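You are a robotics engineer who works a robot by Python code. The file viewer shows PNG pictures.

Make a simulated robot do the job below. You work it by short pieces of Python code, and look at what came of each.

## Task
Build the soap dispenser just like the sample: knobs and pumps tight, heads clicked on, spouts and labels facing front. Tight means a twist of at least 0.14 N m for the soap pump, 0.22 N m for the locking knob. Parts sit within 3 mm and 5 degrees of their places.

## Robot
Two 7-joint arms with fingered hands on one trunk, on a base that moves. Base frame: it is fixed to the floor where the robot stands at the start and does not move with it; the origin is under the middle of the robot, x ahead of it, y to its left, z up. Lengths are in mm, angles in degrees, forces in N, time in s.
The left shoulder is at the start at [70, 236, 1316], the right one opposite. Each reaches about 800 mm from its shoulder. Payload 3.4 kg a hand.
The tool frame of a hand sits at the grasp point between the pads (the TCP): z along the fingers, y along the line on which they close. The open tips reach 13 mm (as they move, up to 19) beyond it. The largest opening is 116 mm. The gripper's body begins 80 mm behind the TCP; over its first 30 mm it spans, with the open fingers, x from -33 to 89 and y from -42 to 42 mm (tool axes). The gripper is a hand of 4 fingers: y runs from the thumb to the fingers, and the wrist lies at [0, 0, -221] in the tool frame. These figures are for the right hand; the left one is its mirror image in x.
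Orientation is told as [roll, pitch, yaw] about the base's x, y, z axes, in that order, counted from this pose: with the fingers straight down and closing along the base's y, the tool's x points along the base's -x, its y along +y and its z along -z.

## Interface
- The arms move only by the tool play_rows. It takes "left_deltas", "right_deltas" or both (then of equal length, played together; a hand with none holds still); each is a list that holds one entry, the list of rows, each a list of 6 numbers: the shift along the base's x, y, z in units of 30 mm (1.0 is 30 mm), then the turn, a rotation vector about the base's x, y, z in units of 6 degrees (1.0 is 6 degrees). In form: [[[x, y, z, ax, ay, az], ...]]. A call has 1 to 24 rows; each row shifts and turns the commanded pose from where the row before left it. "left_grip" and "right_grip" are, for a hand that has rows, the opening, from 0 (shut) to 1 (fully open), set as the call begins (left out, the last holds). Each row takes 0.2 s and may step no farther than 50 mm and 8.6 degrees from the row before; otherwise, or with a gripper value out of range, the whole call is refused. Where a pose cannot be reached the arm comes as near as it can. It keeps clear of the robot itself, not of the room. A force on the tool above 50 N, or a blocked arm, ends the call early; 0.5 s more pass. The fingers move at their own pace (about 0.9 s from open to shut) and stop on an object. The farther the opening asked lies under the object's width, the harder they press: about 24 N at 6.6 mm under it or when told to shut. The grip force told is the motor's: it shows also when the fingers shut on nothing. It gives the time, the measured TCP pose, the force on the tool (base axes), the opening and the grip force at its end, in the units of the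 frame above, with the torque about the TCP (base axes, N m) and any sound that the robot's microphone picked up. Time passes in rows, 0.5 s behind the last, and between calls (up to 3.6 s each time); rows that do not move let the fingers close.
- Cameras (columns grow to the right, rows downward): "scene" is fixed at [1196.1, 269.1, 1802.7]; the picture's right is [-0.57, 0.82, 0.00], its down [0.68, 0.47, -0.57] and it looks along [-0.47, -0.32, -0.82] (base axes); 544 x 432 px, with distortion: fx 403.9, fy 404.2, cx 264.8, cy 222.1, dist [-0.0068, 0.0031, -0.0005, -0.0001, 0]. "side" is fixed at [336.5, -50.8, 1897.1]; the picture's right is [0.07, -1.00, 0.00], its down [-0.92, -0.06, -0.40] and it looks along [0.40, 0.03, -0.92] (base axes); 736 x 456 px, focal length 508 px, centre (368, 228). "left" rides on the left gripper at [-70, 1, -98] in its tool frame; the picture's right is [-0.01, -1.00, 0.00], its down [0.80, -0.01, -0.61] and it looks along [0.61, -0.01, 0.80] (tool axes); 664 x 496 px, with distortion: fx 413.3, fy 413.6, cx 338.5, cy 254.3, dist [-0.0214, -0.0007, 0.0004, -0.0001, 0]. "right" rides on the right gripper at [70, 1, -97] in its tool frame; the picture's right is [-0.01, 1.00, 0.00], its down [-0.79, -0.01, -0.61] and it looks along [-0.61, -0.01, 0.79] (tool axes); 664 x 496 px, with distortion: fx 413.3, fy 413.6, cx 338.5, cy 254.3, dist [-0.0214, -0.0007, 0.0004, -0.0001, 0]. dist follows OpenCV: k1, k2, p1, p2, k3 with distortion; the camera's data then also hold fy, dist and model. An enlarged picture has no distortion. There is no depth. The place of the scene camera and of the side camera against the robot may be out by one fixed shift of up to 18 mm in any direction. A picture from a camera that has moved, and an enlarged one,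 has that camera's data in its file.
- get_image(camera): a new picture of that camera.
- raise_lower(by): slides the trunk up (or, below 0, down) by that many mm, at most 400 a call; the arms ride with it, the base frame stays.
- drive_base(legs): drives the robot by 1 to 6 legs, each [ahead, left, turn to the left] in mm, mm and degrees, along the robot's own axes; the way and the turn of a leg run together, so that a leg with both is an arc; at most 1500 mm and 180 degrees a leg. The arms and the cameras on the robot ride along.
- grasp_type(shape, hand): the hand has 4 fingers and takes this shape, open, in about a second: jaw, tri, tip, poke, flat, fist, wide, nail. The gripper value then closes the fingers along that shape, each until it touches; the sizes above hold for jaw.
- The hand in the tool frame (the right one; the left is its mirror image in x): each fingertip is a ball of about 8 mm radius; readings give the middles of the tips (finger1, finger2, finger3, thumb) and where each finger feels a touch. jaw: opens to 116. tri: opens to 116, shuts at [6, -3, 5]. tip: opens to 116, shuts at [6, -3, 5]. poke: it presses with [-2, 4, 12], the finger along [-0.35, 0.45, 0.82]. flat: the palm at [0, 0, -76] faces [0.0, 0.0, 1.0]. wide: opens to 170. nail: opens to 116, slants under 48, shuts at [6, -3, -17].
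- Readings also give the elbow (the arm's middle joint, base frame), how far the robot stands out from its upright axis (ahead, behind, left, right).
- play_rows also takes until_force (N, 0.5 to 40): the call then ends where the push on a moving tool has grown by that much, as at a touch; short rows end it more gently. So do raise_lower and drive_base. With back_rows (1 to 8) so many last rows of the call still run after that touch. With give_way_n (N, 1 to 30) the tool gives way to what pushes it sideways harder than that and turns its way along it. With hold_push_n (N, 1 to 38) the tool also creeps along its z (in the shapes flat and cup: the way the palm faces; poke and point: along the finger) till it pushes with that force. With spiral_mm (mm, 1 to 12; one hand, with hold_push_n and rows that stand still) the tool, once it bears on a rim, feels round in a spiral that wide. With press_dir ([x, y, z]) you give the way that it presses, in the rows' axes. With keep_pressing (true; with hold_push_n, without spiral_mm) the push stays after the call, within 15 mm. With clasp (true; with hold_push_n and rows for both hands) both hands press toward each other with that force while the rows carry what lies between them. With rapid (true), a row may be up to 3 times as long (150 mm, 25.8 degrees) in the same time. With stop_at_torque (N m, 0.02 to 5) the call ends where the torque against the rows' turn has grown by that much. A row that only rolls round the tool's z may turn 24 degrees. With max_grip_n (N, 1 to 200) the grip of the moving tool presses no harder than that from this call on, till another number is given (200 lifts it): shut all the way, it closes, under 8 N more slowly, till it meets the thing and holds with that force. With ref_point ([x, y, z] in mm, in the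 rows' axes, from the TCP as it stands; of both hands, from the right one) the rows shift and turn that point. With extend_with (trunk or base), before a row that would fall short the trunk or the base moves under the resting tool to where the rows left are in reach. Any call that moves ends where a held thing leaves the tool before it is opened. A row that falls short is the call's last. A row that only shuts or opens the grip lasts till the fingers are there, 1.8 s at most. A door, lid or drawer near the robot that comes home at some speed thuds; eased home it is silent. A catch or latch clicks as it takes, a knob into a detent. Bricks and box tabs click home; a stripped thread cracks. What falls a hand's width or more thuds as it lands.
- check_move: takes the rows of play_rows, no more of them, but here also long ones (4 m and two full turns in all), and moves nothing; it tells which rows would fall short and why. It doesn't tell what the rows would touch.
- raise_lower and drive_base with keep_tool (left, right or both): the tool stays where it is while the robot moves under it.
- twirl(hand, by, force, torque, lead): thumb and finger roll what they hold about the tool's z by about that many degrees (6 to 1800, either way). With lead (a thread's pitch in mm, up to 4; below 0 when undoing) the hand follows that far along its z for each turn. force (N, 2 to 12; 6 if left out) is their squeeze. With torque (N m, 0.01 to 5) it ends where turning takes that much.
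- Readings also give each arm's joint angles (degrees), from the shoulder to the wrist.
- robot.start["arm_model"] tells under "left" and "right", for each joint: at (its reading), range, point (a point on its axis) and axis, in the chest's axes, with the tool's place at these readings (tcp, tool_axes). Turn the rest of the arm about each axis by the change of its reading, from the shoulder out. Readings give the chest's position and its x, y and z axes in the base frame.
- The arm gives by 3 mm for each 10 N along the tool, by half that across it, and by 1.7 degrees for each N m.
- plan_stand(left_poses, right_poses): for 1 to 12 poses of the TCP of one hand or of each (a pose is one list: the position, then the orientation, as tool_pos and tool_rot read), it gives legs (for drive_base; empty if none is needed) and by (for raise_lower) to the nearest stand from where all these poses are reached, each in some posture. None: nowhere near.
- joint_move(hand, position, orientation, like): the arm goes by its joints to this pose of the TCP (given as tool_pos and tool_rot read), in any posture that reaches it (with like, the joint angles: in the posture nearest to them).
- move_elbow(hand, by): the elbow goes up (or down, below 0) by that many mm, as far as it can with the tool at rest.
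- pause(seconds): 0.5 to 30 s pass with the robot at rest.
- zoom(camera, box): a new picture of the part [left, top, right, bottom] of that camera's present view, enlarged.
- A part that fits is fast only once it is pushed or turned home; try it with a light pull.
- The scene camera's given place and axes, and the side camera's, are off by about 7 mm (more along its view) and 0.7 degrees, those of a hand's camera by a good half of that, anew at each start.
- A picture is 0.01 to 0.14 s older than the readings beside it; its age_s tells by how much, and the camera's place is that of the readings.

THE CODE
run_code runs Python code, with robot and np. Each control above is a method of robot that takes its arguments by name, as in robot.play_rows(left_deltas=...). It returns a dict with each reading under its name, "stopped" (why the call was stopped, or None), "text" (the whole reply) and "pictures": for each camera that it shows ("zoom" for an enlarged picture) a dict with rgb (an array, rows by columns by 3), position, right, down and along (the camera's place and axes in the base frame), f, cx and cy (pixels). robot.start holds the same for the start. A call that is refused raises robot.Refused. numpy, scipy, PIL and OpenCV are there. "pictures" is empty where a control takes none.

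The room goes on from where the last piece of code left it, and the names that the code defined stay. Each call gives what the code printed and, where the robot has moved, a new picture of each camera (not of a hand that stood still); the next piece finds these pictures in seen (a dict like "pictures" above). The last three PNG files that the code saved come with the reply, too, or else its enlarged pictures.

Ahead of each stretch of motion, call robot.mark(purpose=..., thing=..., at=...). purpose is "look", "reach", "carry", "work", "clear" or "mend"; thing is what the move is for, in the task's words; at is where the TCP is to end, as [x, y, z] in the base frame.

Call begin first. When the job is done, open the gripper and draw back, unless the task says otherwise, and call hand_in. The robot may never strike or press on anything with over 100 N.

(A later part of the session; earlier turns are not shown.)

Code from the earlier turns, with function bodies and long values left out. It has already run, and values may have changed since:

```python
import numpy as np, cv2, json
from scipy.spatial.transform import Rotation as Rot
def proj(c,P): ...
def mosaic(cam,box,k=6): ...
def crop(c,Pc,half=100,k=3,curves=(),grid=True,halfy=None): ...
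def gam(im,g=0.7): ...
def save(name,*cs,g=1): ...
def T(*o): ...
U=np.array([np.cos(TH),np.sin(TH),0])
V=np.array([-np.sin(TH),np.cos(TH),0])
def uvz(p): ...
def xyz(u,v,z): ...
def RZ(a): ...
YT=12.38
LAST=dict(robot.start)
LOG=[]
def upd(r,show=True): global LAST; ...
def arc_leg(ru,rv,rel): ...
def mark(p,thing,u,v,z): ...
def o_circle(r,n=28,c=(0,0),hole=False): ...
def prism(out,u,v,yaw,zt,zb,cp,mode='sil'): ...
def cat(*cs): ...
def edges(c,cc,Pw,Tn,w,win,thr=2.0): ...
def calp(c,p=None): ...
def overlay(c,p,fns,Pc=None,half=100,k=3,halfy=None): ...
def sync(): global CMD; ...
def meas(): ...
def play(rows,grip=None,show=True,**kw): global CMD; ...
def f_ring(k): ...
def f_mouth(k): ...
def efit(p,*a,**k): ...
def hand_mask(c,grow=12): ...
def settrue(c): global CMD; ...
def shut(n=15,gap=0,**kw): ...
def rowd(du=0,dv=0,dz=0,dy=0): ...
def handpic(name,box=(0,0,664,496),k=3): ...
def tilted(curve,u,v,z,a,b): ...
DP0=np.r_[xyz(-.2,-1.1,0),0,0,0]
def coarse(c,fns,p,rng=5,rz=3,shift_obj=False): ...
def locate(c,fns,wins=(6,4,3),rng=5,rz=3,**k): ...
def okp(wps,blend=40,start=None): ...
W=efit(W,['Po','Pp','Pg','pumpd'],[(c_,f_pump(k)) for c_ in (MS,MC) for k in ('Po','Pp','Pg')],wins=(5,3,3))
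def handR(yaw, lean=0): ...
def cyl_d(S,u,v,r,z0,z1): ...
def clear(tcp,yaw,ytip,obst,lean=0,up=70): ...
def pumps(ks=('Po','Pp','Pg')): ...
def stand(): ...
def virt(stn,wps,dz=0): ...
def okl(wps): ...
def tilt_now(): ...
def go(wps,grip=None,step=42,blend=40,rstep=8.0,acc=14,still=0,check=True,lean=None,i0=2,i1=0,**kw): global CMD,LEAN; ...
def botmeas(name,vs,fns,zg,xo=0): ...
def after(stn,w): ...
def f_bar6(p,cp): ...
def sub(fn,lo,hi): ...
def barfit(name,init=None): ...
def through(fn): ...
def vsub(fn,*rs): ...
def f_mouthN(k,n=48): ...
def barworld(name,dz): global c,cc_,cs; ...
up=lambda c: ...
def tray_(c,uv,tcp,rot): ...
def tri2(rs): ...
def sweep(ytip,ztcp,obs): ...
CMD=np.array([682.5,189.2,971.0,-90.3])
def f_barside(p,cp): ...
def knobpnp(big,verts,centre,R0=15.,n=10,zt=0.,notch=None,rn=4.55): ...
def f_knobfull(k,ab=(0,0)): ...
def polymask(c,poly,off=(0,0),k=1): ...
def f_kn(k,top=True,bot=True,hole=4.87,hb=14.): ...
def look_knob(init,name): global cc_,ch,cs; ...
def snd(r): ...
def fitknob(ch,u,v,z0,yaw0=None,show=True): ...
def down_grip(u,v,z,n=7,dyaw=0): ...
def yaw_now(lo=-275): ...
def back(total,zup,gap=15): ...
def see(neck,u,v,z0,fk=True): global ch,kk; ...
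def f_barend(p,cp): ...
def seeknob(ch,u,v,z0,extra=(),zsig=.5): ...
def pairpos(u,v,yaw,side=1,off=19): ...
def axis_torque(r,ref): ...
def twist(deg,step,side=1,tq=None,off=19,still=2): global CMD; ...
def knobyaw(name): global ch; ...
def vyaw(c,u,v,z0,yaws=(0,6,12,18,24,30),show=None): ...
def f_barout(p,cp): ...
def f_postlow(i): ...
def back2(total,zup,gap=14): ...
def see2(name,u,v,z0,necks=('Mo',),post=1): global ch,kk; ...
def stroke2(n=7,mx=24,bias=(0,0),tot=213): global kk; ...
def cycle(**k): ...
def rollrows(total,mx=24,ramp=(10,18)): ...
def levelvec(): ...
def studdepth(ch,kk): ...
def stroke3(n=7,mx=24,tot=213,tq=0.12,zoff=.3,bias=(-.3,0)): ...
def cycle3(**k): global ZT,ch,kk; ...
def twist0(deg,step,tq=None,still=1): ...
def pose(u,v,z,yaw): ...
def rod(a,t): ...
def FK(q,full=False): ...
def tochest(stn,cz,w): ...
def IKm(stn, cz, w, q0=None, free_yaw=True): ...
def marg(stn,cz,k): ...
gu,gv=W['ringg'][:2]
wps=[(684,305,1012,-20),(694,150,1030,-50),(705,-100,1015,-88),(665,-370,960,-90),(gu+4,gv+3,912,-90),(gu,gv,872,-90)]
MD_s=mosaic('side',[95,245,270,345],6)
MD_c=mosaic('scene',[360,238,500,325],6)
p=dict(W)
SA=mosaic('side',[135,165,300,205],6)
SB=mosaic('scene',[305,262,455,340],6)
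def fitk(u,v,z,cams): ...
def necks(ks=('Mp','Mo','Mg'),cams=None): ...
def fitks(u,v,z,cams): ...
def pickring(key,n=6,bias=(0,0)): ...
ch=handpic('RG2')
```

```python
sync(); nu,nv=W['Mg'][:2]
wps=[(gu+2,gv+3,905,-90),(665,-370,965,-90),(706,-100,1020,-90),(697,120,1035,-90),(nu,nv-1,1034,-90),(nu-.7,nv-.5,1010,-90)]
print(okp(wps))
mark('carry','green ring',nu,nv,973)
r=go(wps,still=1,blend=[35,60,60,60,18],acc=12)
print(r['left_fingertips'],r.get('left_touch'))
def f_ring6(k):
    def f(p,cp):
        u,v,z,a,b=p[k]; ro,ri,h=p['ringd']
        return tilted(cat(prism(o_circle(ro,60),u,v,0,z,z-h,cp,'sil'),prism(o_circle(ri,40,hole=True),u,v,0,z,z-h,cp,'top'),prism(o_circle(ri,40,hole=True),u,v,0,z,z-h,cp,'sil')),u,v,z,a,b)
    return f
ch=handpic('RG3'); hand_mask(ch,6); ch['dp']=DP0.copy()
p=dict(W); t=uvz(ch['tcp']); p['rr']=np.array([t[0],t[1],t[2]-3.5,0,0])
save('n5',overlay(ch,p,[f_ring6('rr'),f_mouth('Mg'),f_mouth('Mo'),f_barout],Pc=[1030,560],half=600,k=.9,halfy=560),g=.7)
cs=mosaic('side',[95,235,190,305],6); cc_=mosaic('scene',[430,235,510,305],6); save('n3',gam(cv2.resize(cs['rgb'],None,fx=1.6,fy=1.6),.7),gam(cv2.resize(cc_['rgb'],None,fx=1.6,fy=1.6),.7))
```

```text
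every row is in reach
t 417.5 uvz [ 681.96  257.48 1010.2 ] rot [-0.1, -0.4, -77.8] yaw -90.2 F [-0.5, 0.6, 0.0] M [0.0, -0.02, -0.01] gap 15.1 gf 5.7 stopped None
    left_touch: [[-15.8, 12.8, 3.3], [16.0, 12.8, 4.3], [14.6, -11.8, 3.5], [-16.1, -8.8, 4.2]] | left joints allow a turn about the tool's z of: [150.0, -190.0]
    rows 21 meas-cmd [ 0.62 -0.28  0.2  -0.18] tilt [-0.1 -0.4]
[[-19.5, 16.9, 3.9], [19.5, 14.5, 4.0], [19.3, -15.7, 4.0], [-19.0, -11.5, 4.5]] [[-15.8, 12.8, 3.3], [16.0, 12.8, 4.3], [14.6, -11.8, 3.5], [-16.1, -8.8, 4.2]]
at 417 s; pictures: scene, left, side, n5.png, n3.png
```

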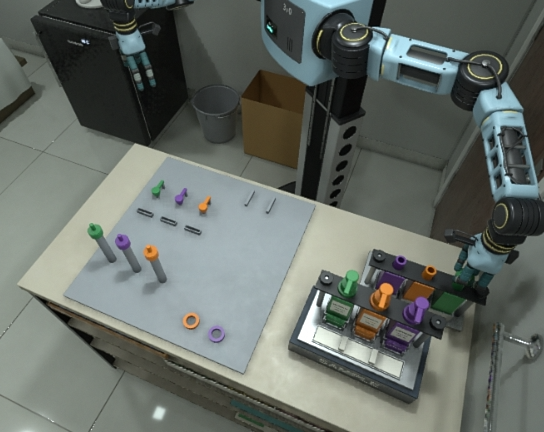

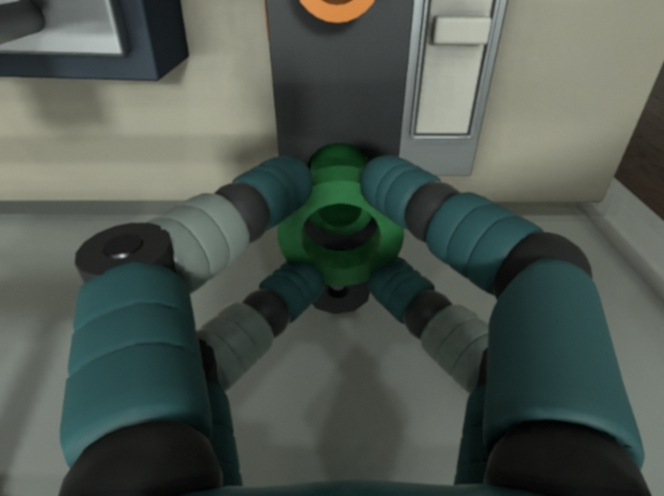

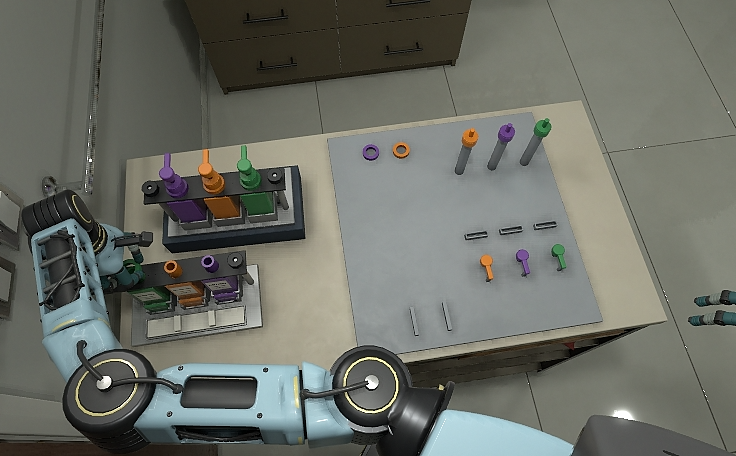

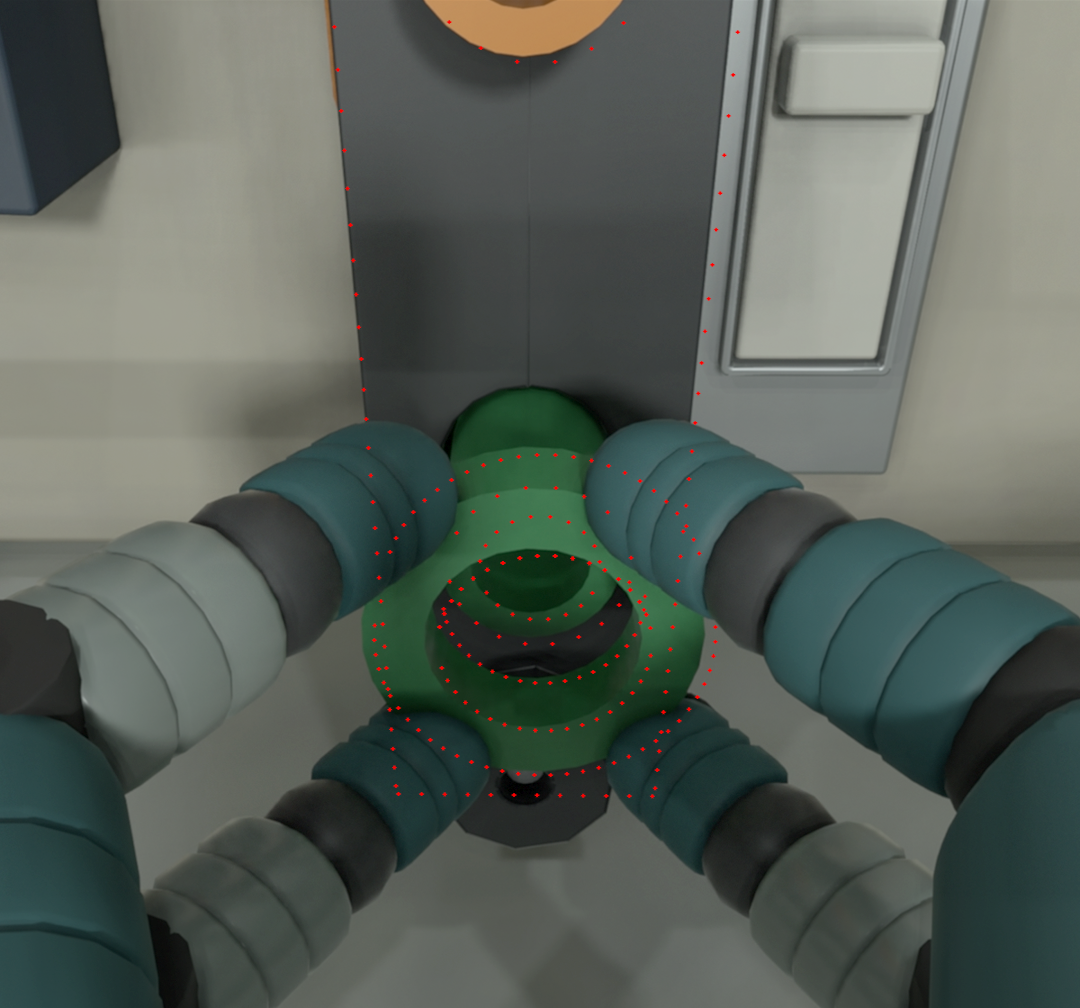

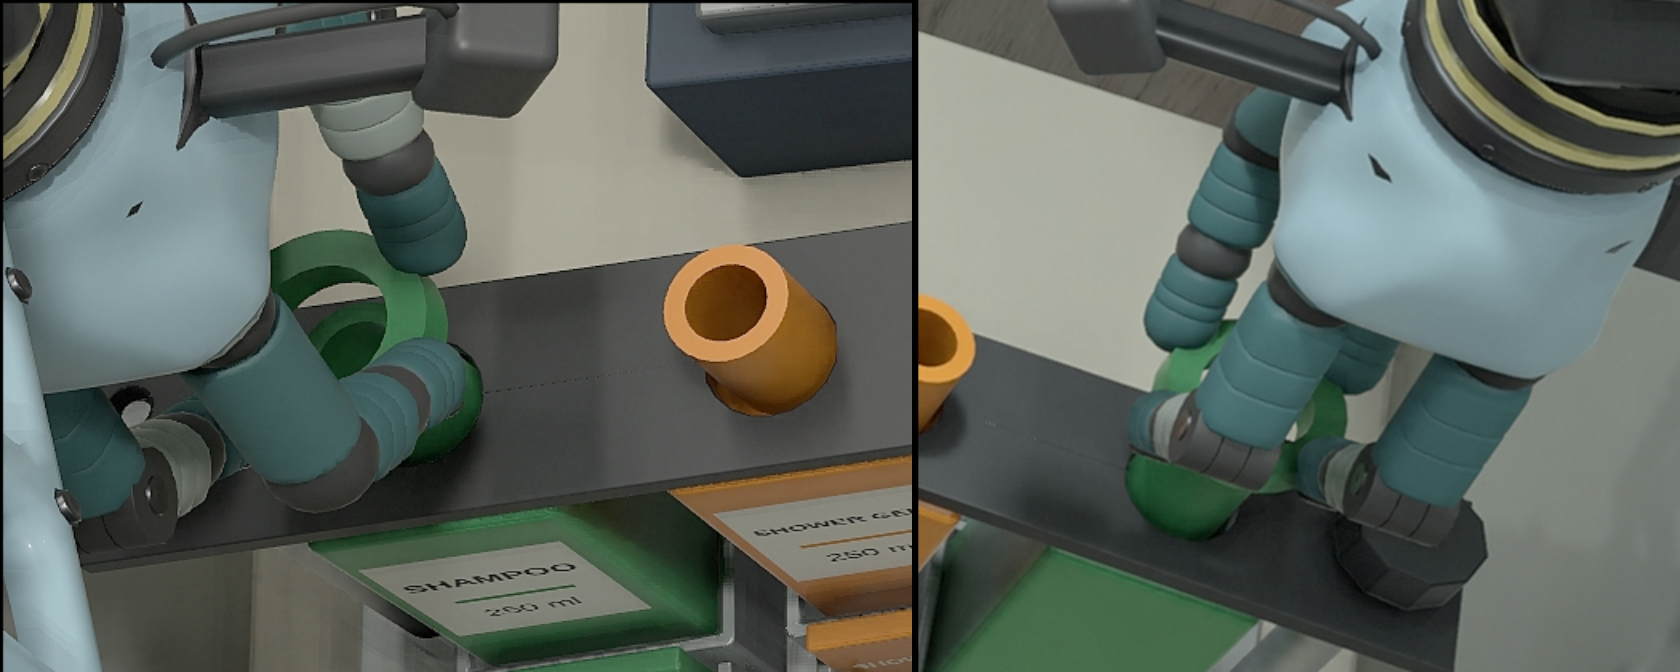

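```python
def thru_ring(fn,k):
    def g(p,cp):
        P,Tn,w=fn(p,cp); u,v,z=p[k][:3]; ins=np.ones(len(P),bool); out=np.ones(len(P),bool)
        for zz in (z,z-10):
            X=P+(cp-P)*((zz-P[:,2])/(cp[2]-P[:,2]))[:,None]; d=np.hypot(X@U-u,X@V-v); ins&=d<11.6; out&=d>21.5
        return P,Tn,w*(ins|out)
    return g
def seering(name,neck,others=(),show=True):
    global ch,rr
    ch=handpic(name); hand_mask(ch,4); ch['dp']=DP0.copy(); t=uvz(ch['tcp']+DP0[:3]); k='dp_'+name
    p=dict(W); p[k]=DP0.copy(); p['rr']=np.array([t[0],t[1],t[2]-3.5,0,0]); r0=p['rr'].copy()
    d=coarse(ch,[f_ring6('rr')],p,3,1.5); p['rr'][:3]+=d
    q=efit(p,['rr'],[(ch,f_ring6('rr'))],wins=(8,5,3),prior=lambda p:[p['rr'][3:]/1.5],thr=.8)
    rel=q['rr'][:3]-t
    fs=[thru_ring(f,'rr') for f in [f_barout]+[f_mouthN(a,40) for a in (neck,)+tuple(others)]]
    d=coarse(ch,fs,q,3,1.5); p=dict(q); p[k]=DP0.copy(); p[k][:3]-=xyz(*d); p['rr'][:3]-=d; m0=W[neck].copy()
    q=efit(p,['rr',k,neck],[(ch,f_ring6('rr'))]+[(ch,f) for f in fs],wins=(6,4,3),prior=lambda p:[p['rr'][3:]/1.5,p[k]/np.array([2,2,1.5,.15,.15,.15]),(p[neck]-m0)/np.array([.25,.25,.05])],thr=.8)
    ch['dp']=q[k].copy(); settrue(ch); rr=q['rr']; ax=Rot.from_rotvec(np.radians([rr[3],rr[4],0])).apply([0,0,1]); bot=rr[:3]-9.8*ax
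    off=bot[:2]-q[neck][:2]; print('ring',rr,'neck',q[neck],'OFFSET',off,'gap %.1f'%(bot[2]-q[neck][2]),'TCP',CMD)
    if show: save('n5',overlay(ch,q,[f_ring6('rr')]+fs,Pc=[1030,560],half=400,k=1.2,halfy=400),g=.7)
    return off,bot[2]-q[neck][2]
off,gap=seering('RG4','Mg',('Mo',))
```

```text
fit [(89, 0.29)]
fit [(90, 0.29), (22, 0.51), (33, 0.19), (6, 1.78)]
ring [ 682.3   257.15 1007.33   -0.14   -0.07] neck [682.59 258.3  987.27] OFFSET [-0.28 -1.17] gap 10.3 TCP [ 680.7   257.24 1010.23  -90.2 ]
at 417 s; pictures: n5.png
```

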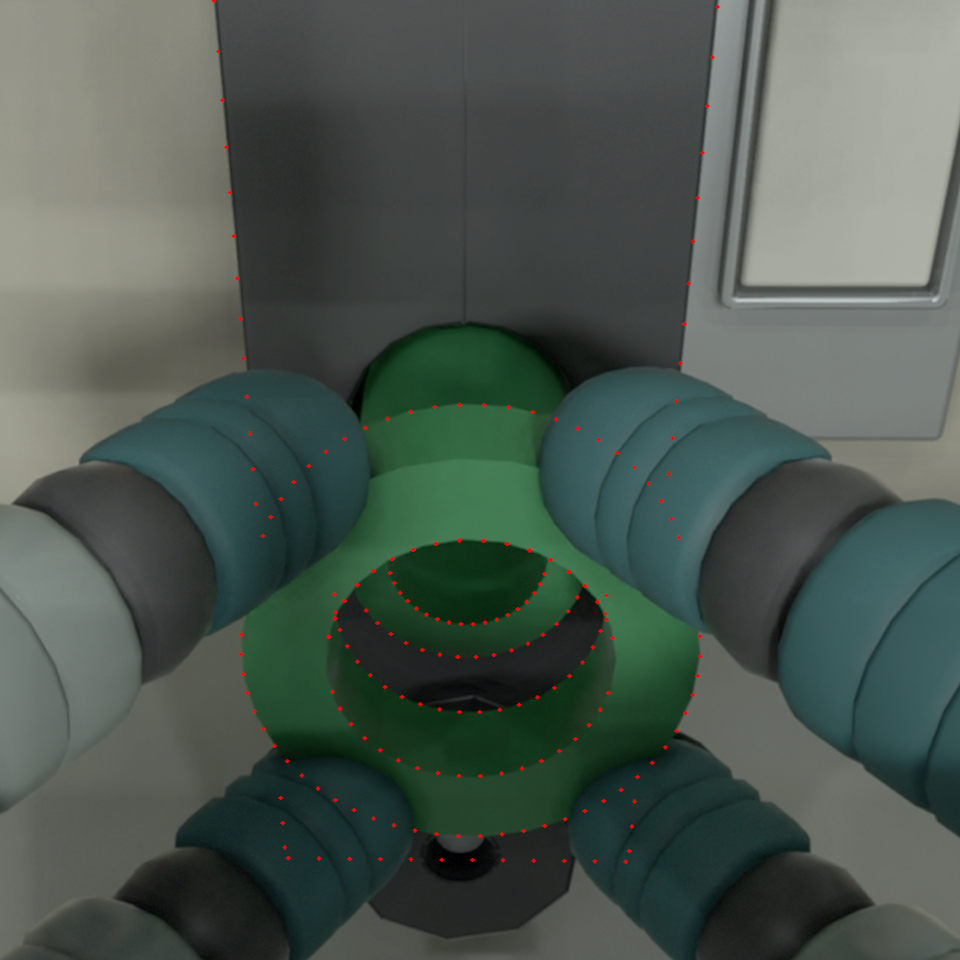

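```python
r=play([rowd(.15,.5,-4),rowd(.1,.3,-3),rowd(0,0,-1.3),[0.]*6])
off,gap=seering('RG5','Mg',('Mo',))
```

```text
t 418.9 uvz [ 682.16  257.95 1001.9 ] rot [-0.1, -0.5, -77.7] yaw -90.1 F [0.4, -0.2, 0.4] M [0.0, 0.03, 0.0] gap 15.8 gf 6.0 stopped None
    left_touch: [[-15.2, 12.6, 4.0], [16.5, 12.5, 4.8], [14.9, -11.9, 3.6], [-16.2, -10.1, 4.5]] | left joints allow a turn about the tool's z of: [150.0, -190.0]
fit [(86, 0.31)]
fit [(86, 0.28), (22, 0.38), (33, 0.35), (5, 1.11)]
ring [ 682.24  257.3  1000.72   -0.18    0.4 ] neck [682.67 258.24 987.27] OFFSET [-0.49 -0.97] gap 3.7 TCP [ 680.75  257.33 1003.4   -90.26]
at 419 s; pictures: scene, left, side, n5.png
```

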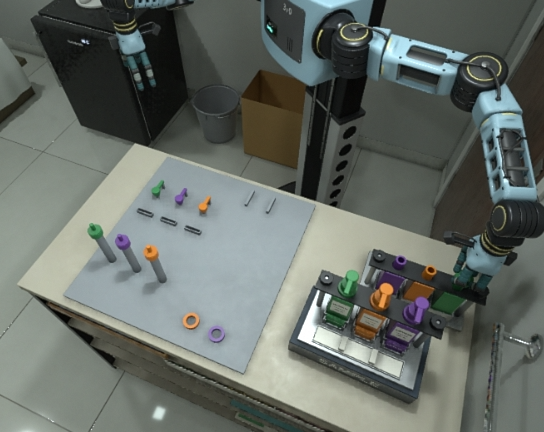

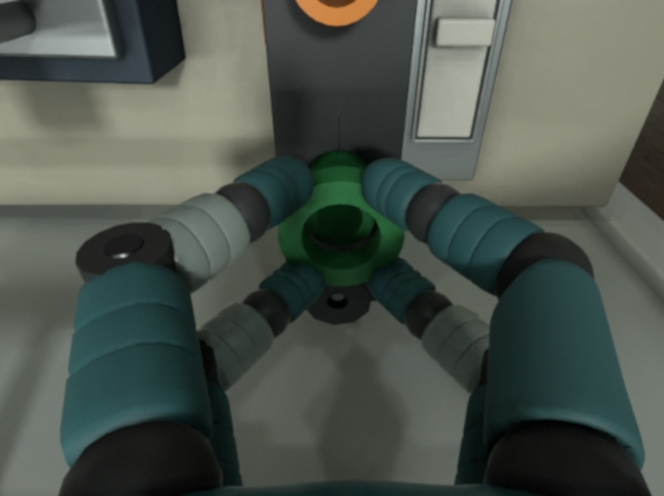

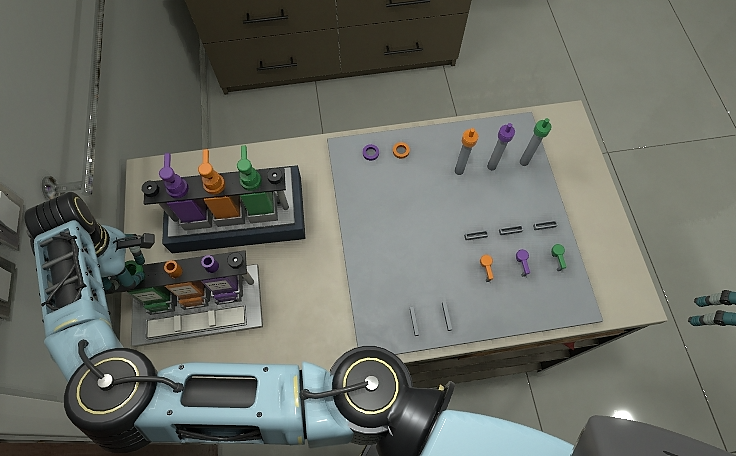

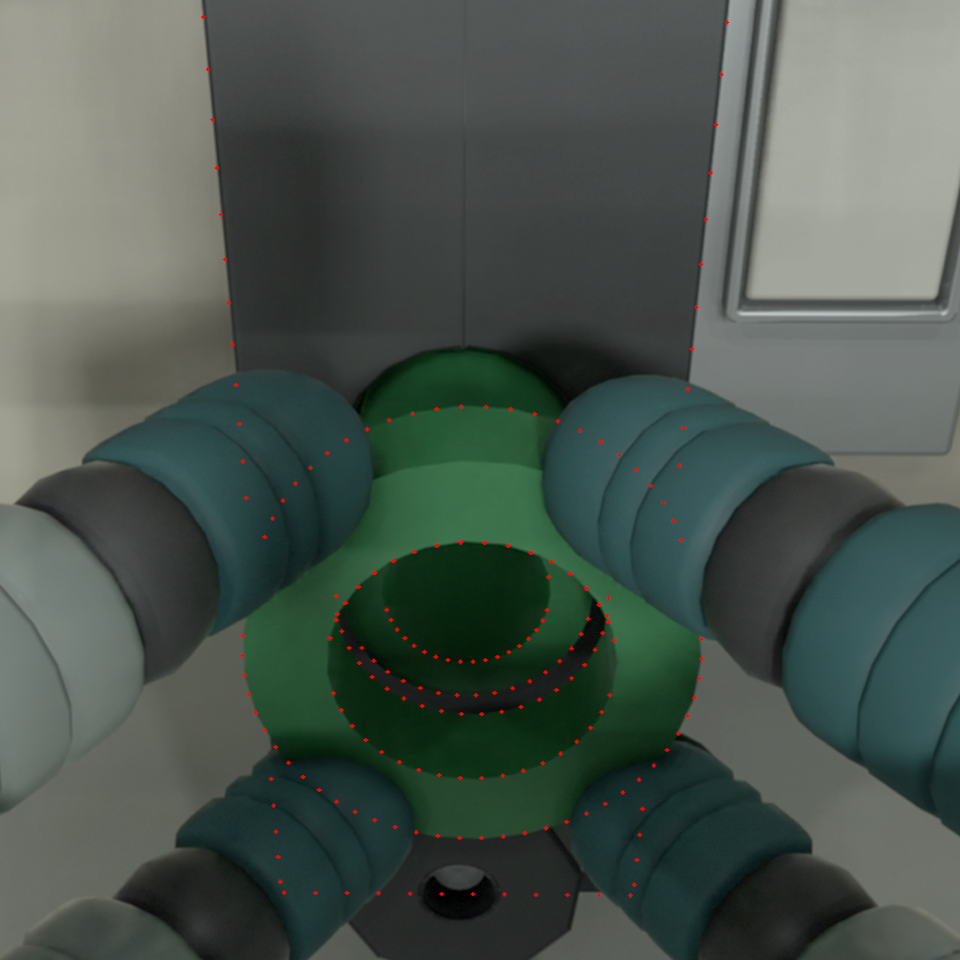

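```python
def ringdown(off,gap,f=.7,uf=2.0):
    tot=gap+27.9; rows=[rowd(-off[0]*f,-off[1]*f,-min(1,max(gap-2,0)))]; done=min(1,max(gap-2,0))
    while done<gap+3: rows.append(rowd(0,0,-1.2)); done+=1.2
    n=int(np.ceil((tot-3-done)/4.5)); rows+=[rowd(0,0,-(tot-3-done)/n)]*n+[rowd(0,0,-1.5)]*2+[rowd(0,0,-.8)]*3
    r=play(rows,until_force=uf); print(meas(),r['left_fingertips']); return r
r=ringdown(off,gap)
ch=handpic('RG6'); save('n5',crop(ch,[1030,690],400,1.2,halfy=330),g=.6)
```

```text
t 422.4 uvz [682.18 257.53 970.6 ] rot [-0.1, -0.5, -77.7] yaw -90.1 F [-0.2, 0.1, 1.0] M [0.04, -0.03, 0.04] gap 15.8 gf 5.8 stopped stopped in row 15 (left hand): the force on the tool changed by as much as was asked; the commanded pose now lies on the row's line, as far along as the tool got
    left_touch: [[-14.8, 12.5, 4.2], [15.5, 12.8, 6.0], [14.6, -11.7, 3.9], [-16.2, -10.3, 3.6]] | left joints allow a turn about the tool's z of: [150.0, -210.0] | stopped in row 15 (left hand): the force on the tool changed by as much as was asked; the commanded pose now lies on the row's line, as far along as the tool got
[682.18 257.53 970.6  -90.08] [[-19.5, 16.9, 3.9], [18.5, 15.6, 3.6], [19.3, -15.7, 4.0], [-18.0, -12.1, 4.7]]
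at 422 s; pictures: scene, left, side, n5.png
```

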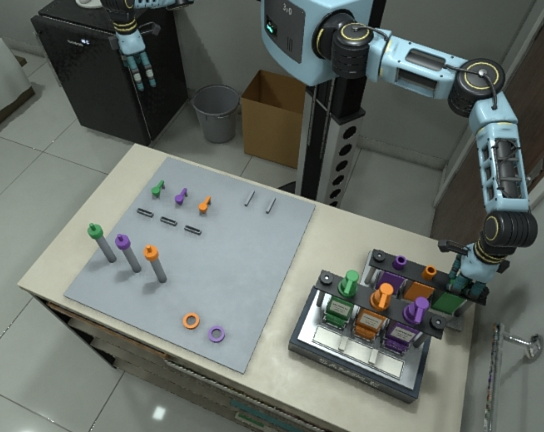

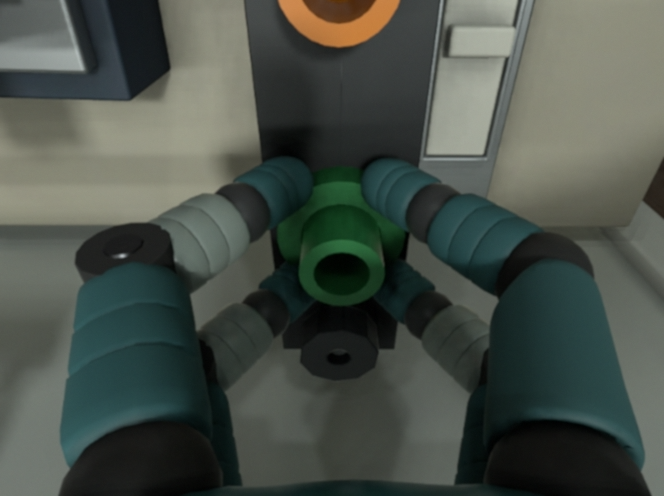

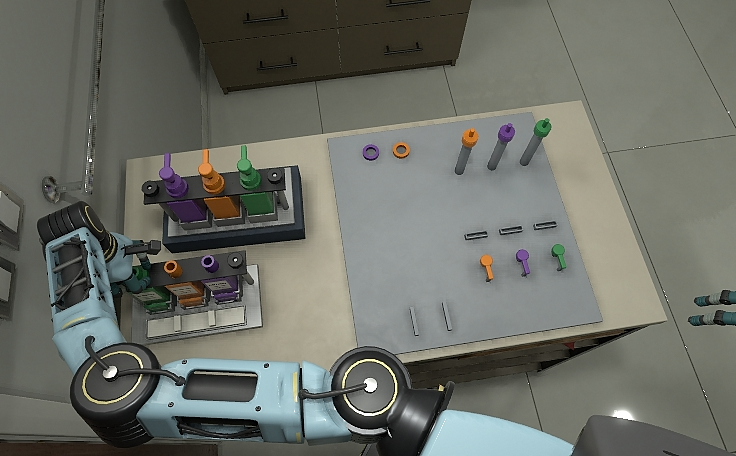

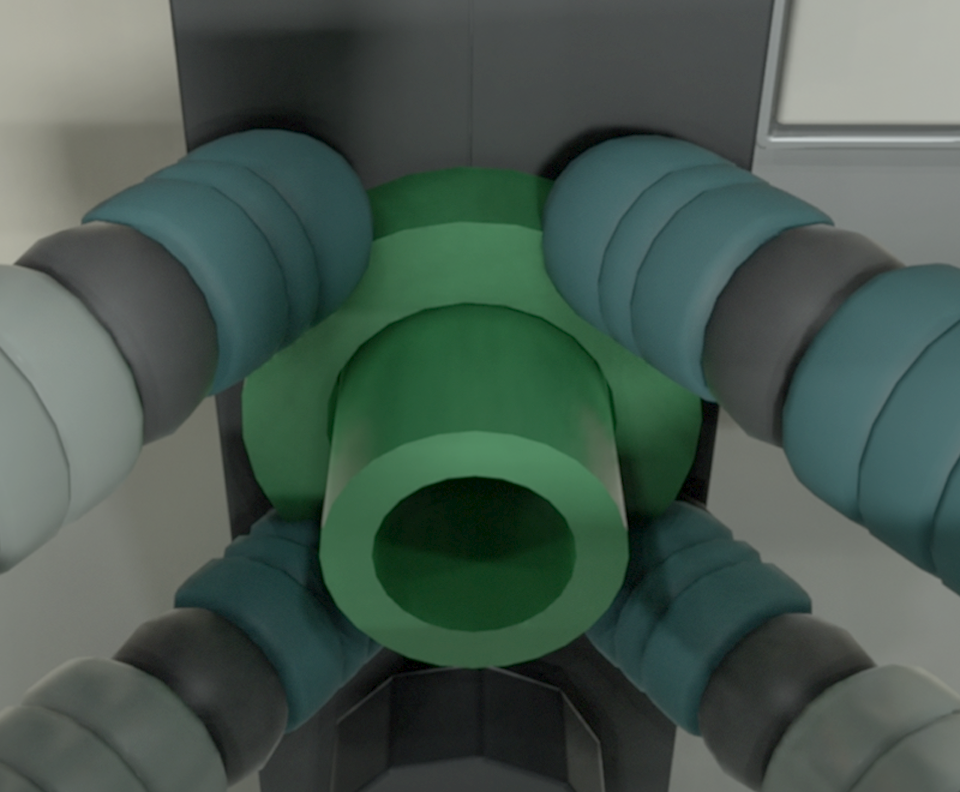

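```python
H2=np.array([171.,-276.4,-38.3]); F2=np.array([189.,-290.,-68.])
P0=(692,30,1036,-90); Pa=after(F2,P0); print(Pa,arc_leg(*F2))
sync()
ou,ov=W['ringo'][:2]
far=[(900,-300,985,-130),(ou,ov,910,-135),(ou,ov,843,-135)]
print(okl([(684,257,1020,-90),P0]+virt(F2,far)))
pu_,pv_=W['ringp'][:2]
print(okl([(684,257,1020,-90),P0]+virt(F2,[(900,-250,985,-120),(pu_,pv_,910,-120),(pu_,pv_,843,-120)])))
for k in ('Po','Pp','Pg'):
    u_,v_=W[k][:2]; print(k,okl([(684,257,1020,-90),P0]+virt(F2,[(u_-30,v_+30,1050,-120),(u_,v_,975,-120),(u_,v_,1130,-120),(Pa[0],Pa[1],1135,-120)])))
```

```text
[ 793.35 -282.19 1036.   -119.72] [21.917962506538426, 6.293867694495887, -29.720000000000002]
every row is in reach
every row is in reach
Po every row is in reach
Pp every row is in reach
Pg every row is in reach
at 422 s; pictures: scene, side
```

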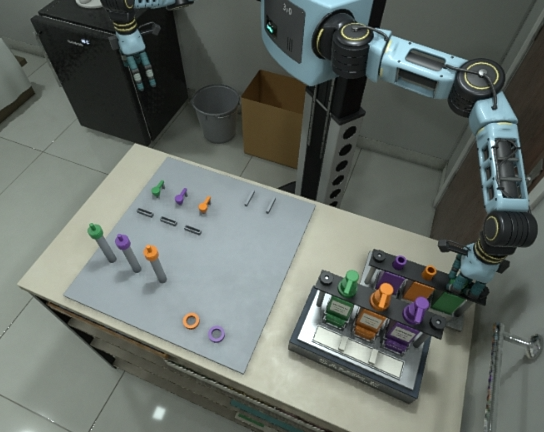

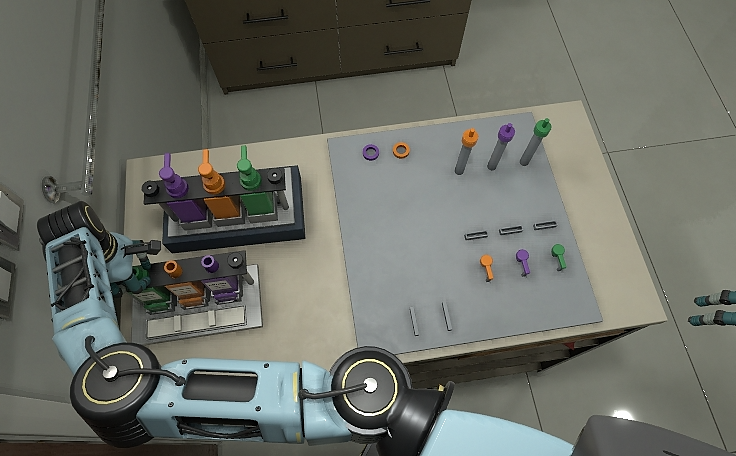

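```python
prev=None
for i,s in enumerate(LOG):
    b=s.get('robot x, y, heading')
    if b is None: continue
    a=np.r_[uvz(np.array([b[0],b[1],0]))[:2],b[2]-YT]
    if prev is None or np.abs(a-prev).max()>2: print(i,s['time'],np.round(a,1),s['stopped'],s['stands out'])
    prev=a
```

```text
0 2.7 [  93.2 -251.   -39.8] None [620.0, 263.0, 449.0, 493.0]
1 4.5 [ 170.  -320.2  -40.2] None [622.0, 263.0, 448.0, 493.0]
58 149.0 [ 184.2 -327.1  -68.2] None [520.0, 263.0, 569.0, 491.0]
63 161.0 [ 170.9 -276.5  -38.3] None [522.0, 263.0, 579.0, 492.0]
at 422 s; pictures: none, as the robot has not moved
```

```python
F2=np.array([185.,-286.,-69.])
for u_,v_,y_ in ((ou,ov,-135),(pu_,pv_,-120)):
    print(okl([(684,257,1020,-90),P0]+virt(F2,[(900,v_,985,y_),(u_+4,v_,910,y_),(u_+4,v_,841,y_)])))
u_,v_=W['Pg'][:2]; print(okl([(684,257,1020,-90),P0]+virt(F2,[(u_-30,v_+30,1050,-120),(u_+3,v_-3,975,-120),(u_+3,v_-3,1130,-120)])))
def leave(u,v,gap=38,z1=1018,to=None,thing='ring'):
    mark('clear',thing,u,v,z1)
    r=play([[0.]*6],grip=gap); sync()
    return go([(CMD[0],CMD[1],z1+6,CMD[3]),P0 if to is None else to],blend=18)
def turn(stn):
    r=upd(robot.drive_base(legs=[arc_leg(*stn)])); sync(); print('stand',stand(),'TCP',CMD,'chest z',r['chest position'][2]); return r
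r=leave(682,258,thing='green ring')
mark('reach','orange ring',ou,ov,843)
r=turn(F2)
```

```text
every row is in reach
every row is in reach
every row is in reach
t 423.6 uvz [682.06 257.46 970.6 ] rot [-0.1, -0.5, -77.8] yaw -90.2 F [-0.2, -0.1, 0.1] M [0.0, 0.03, 0.0] gap 40.5 gf 0.0 stopped None
    left_mean force: [0.0, 0.13, 0.26] | left joints allow a turn about the tool's z of: [150.0, -210.0]
t 426.0 uvz [ 690.42   32.94 1038.4 ] rot [0.1, 0.0, -77.1] yaw -89.5 F [-0.5, -0.6, 0.3] M [-0.02, -0.02, 0.01] gap 40.1 gf 0.0 stopped None
    left joints allow a turn about the tool's z of: [190.0, -150.0]
    rows 9 meas-cmd [-1.58  2.94  2.4   0.52] tilt [0.1 0. ]
t 428.1 uvz [ 790.78 -285.48 1039.3 ] rot [0.1, 0.0, -108.0] yaw -120.4 F [0.1, -0.1, -0.1] M [-0.01, -0.01, -0.02] gap 40.1 gf 0.1 stopped None
stand [ 184.44 -286.61  -68.88] TCP [ 790.78 -285.48 1039.3  -120.38] chest z 1271.6
at 428 s; pictures: scene, right, left, side
```

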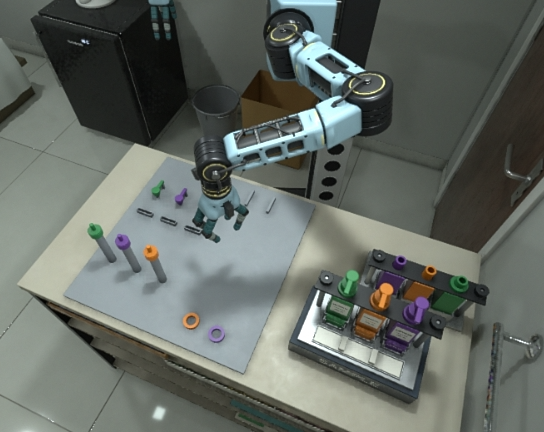

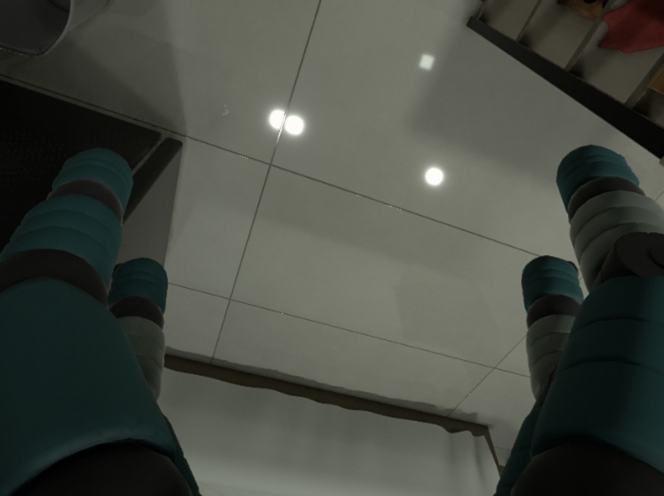

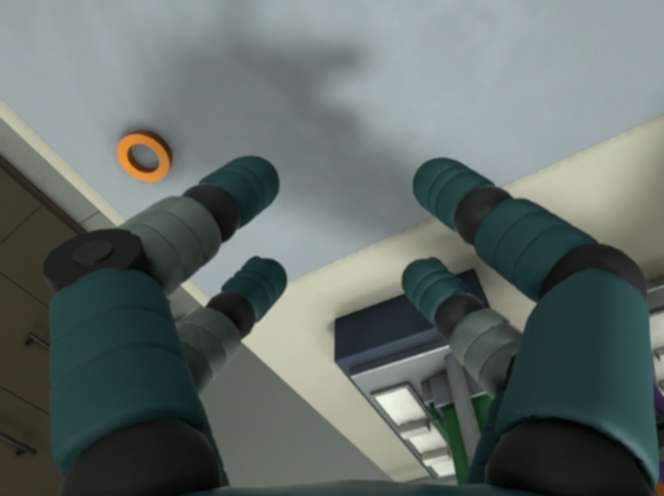

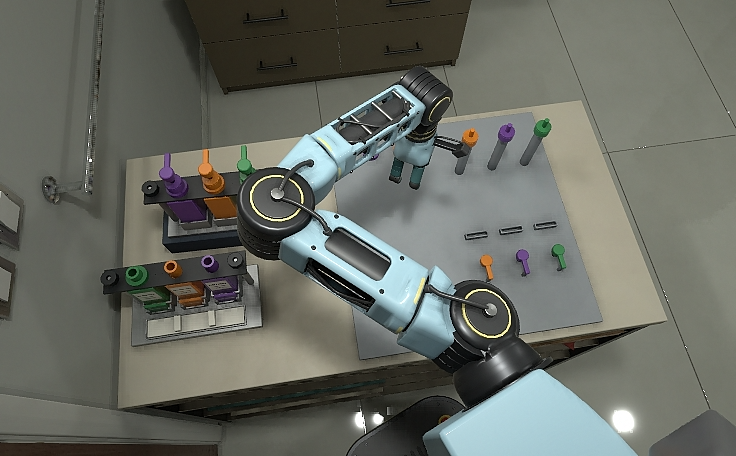

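```python
r=go([(925,-305,960,-132),(ou-1,ov,905,-135),(ou-1,ov,872,-135)],still=1,blend=40)
ch=handpic('RO1'); hand_mask(ch); locate(ch,[f_ring('ringo')])
save('n5',overlay(ch,W,[f_ring('ringo')],Pc=[996,744],half=990,k=0.4,halfy=740))
print(LAST['left_joint angles'],uvz(np.array(LAST['left_elbow'])))
e=W['ringo'][:2]-CMD[:2]; print(e)
assert np.abs(e).max()<6 and abs(CMD[2]-872)<5
r=pickring('ringo',bias=-np.clip(e*.4,-1,1))
ch=handpic('RO2'); save('n4',crop(ch,[1030,690],400,1,halfy=300),g=.7)
```

```text
t 430.1 uvz [ 955.24 -310.52  871.3 ] rot [-0.1, 0.1, -122.6] yaw -135.0 F [0.3, -0.1, 1.0] M [0.03, -0.03, 0.01] gap 40.2 gf 0.1 stopped None
    left joints allow a turn about the tool's z of: [150.0, -190.0]
    rows 9 meas-cmd [-1.79 -0.99 -0.7   0.02] tilt [-0.1  0.1]
fit [(51, 0.19)]
dp [-0.31 -1.55  1.98] [-0.  0. -0.] sd [0.1  0.12 0.24 0.14 0.14 0.15]
true TCP [ 954.37 -309.19  872.08 -134.83]
[62.0, 83.1, -102.9, 46.5, 118.2, -59.1, -20.0] [ 698.72 -219.81 1239.2 ]
[ 3.66 -0.34]
t 431.5 uvz [ 958.25 -308.93  842.4 ] rot [-0.1, 0.2, -122.5] yaw -134.9 F [0.2, 0.1, 0.3] M [-0.03, -0.02, -0.02] gap 40.2 gf 0.2 stopped None
    left joints allow a turn about the tool's z of: [140.0, -200.0]
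None
t 432.6 uvz [ 958.64 -309.93  842.6 ] rot [0.0, 0.1, -122.5] yaw -134.9 F [0.9, -0.7, 2.5] M [-0.06, 0.0, 0.02] gap 18.1 gf 4.6 stopped None
    left_mean force: [0.09, 0.14, 1.19] | left_touch: [[-16.6, 17.1, 11.3], [14.2, 14.3, 5.1], [14.1, -13.4, 4.6], [-14.3, -12.8, 5.2]] | left joints allow a turn about the tool's z of: [140.0, -200.0]
    tips [[-18.9, 18.9, 5.0], [19.8, 19.0, 5.3], [19.3, -17.6, 4.9], [-18.1, -18.1, 4.2]]
[[-16.6, 17.1, 11.3], [14.2, 14.3, 5.1], [14.1, -13.4, 4.6], [-14.3, -12.8, 5.2]]
at 433 s; pictures: scene, left, side, n5.png, n4.png
```

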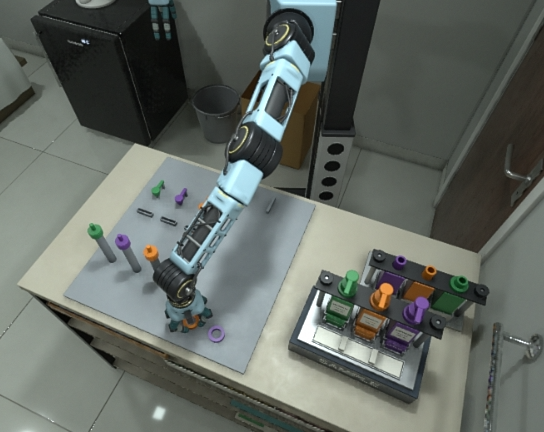

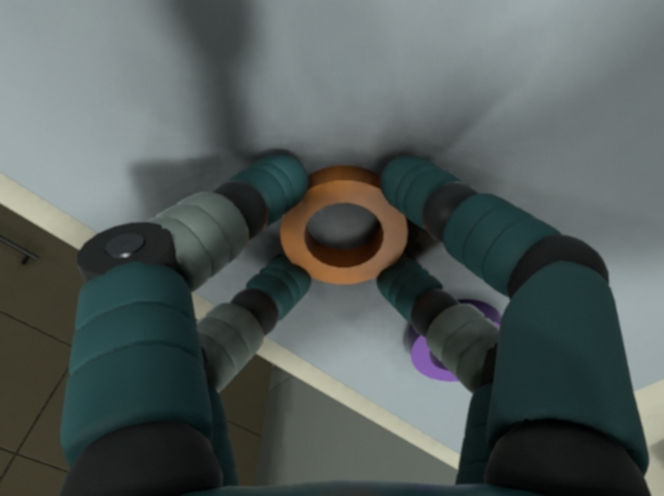

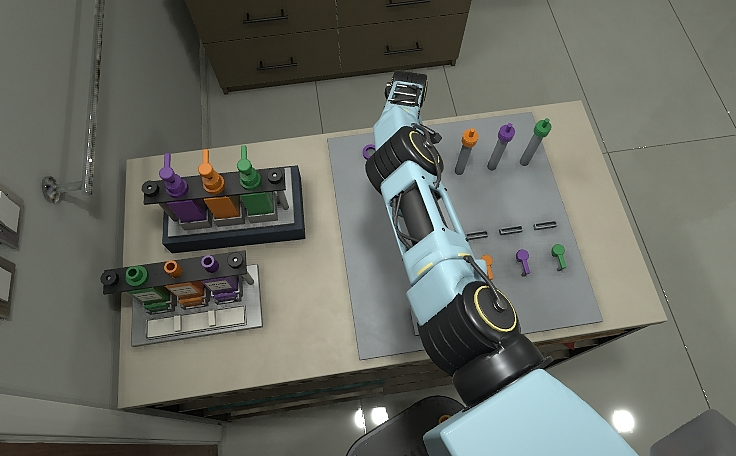

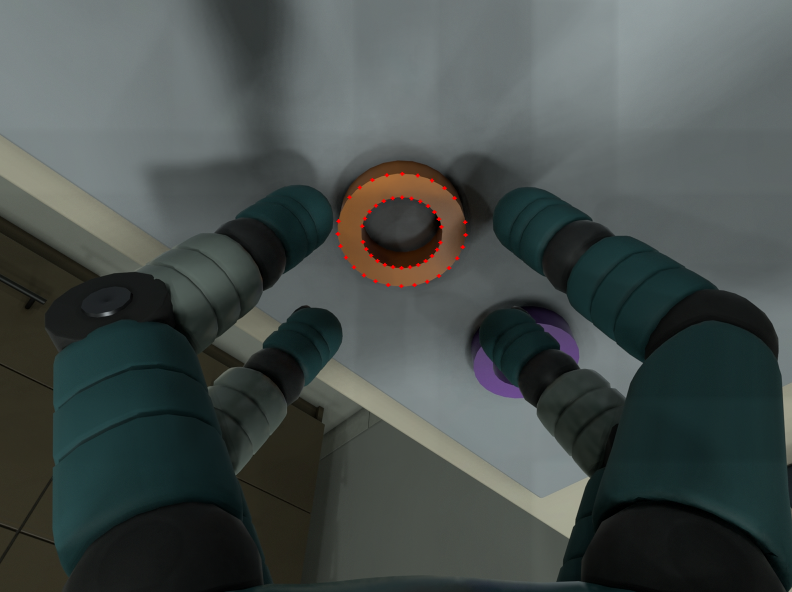

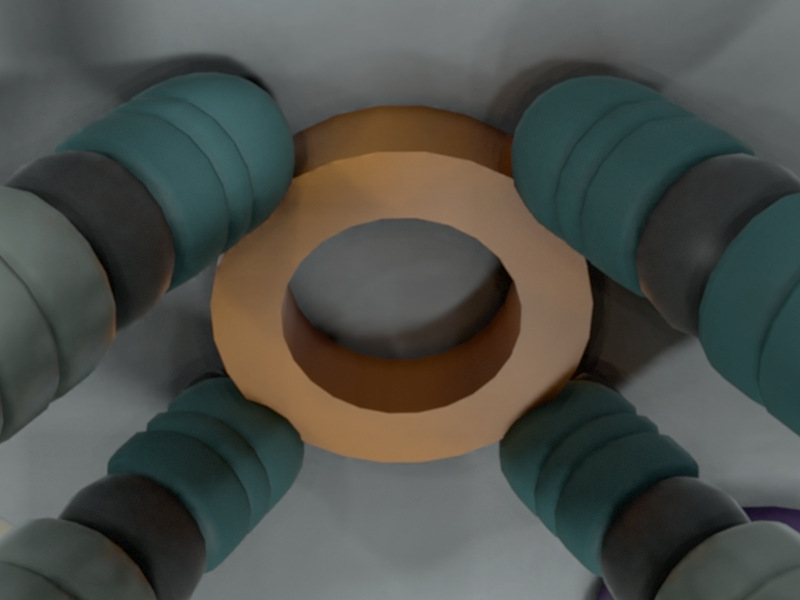

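```python
sync(); nu,nv=W['Mo'][:2]
def bring(thing,neck,zc,zh,yaw=-90.,lift=None,zend=973):
    nu,nv=W[neck][:2]; mark('carry',thing,nu,nv,zend)
    # the place that the base's turn takes to P0
    s0=stand(); p=RZ(s0[2]-H2[2])@[P0[0]-H2[0],P0[1]-H2[1],0]; Pa=(p[0]+s0[0],p[1]+s0[1],zc,yaw-30*0+s0[2]-H2[2])
    r=go([(CMD[0],CMD[1],lift or CMD[2]+65,CMD[3]),Pa],blend=35,acc=11)
    assert not r['stopped']; print(r['left_fingertips'],r.get('left_touch') is not None)
    r=turn(H2); assert not r['stopped']
    r=go([(nu+2,nv-1,max(zc-6,zh+20),yaw),(nu,nv,zh,yaw)],blend=17,acc=11,still=1); return r
r=bring('orange ring','Mo',1036,1007)
off,gap=seering('RO3','Mo',('Mp',))
```

```text
t 435.4 uvz [ 789.08 -287.66 1035.  ] rot [0.2, -0.1, -108.1] yaw -120.5 F [-1.0, -0.6, 0.3] M [-0.01, 0.02, -0.03] gap 19.2 gf 6.2 stopped None
    left_touch: [[-15.6, 10.8, 4.3], [15.3, 13.5, 4.0], [16.3, -12.4, 3.5], [-14.7, -11.7, 4.1]] | left joints allow a turn about the tool's z of: [190.0, -140.0]
    rows 10 meas-cmd [ 0.19  0.12 -1.    0.1 ] tilt [ 0.2 -0.1]
[[-18.6, 13.8, 5.2], [18.7, 17.5, 3.0], [19.3, -14.9, 3.2], [-18.6, -15.3, 4.0]] True
t 438.1 uvz [ 696.38   22.32 1034.9 ] rot [0.3, 0.0, -78.4] yaw -90.8 F [-0.1, 0.0, 0.4] M [-0.05, -0.01, 0.02] gap 18.8 gf 6.0 stopped None
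    left_touch: [[-16.0, 11.3, 4.2], [15.6, 13.0, 2.9], [14.9, -12.9, 3.9], [-14.4, -11.8, 4.1]]
stand [ 170.5  -276.89  -39.08] TCP [ 696.38   22.32 1034.9   -90.78] chest z 1273.9
t 440.5 uvz [ 681.12  187.43 1007.1 ] rot [0.3, -0.1, -77.5] yaw -89.9 F [0.4, 0.1, 0.3] M [0.02, -0.02, 0.01] gap 19.2 gf 6.0 stopped None
    left_touch: [[-16.9, 11.0, 4.0], [14.8, 13.6, 4.2], [15.7, -11.6, 3.8], [-14.3, -11.7, 4.7]] | left joints allow a turn about the tool's z of: [160.0, -180.0]
    rows 9 meas-cmd [-1.94 -0.58  0.1   0.12] tilt [ 0.3 -0.1]
fit [(90, 0.29)]
fit [(89, 0.27), (48, 0.21), (32, 0.37), (12, 1.02)]
ring [ 681.51  187.4  1005.41   -0.79   -1.2 ] neck [683.5  188.22 987.24] OFFSET [-1.78 -0.96] gap 8.4 TCP [ 681.11  187.71 1007.66  -90.15]
at 441 s; pictures: scene, right, left, side, n5.png
```

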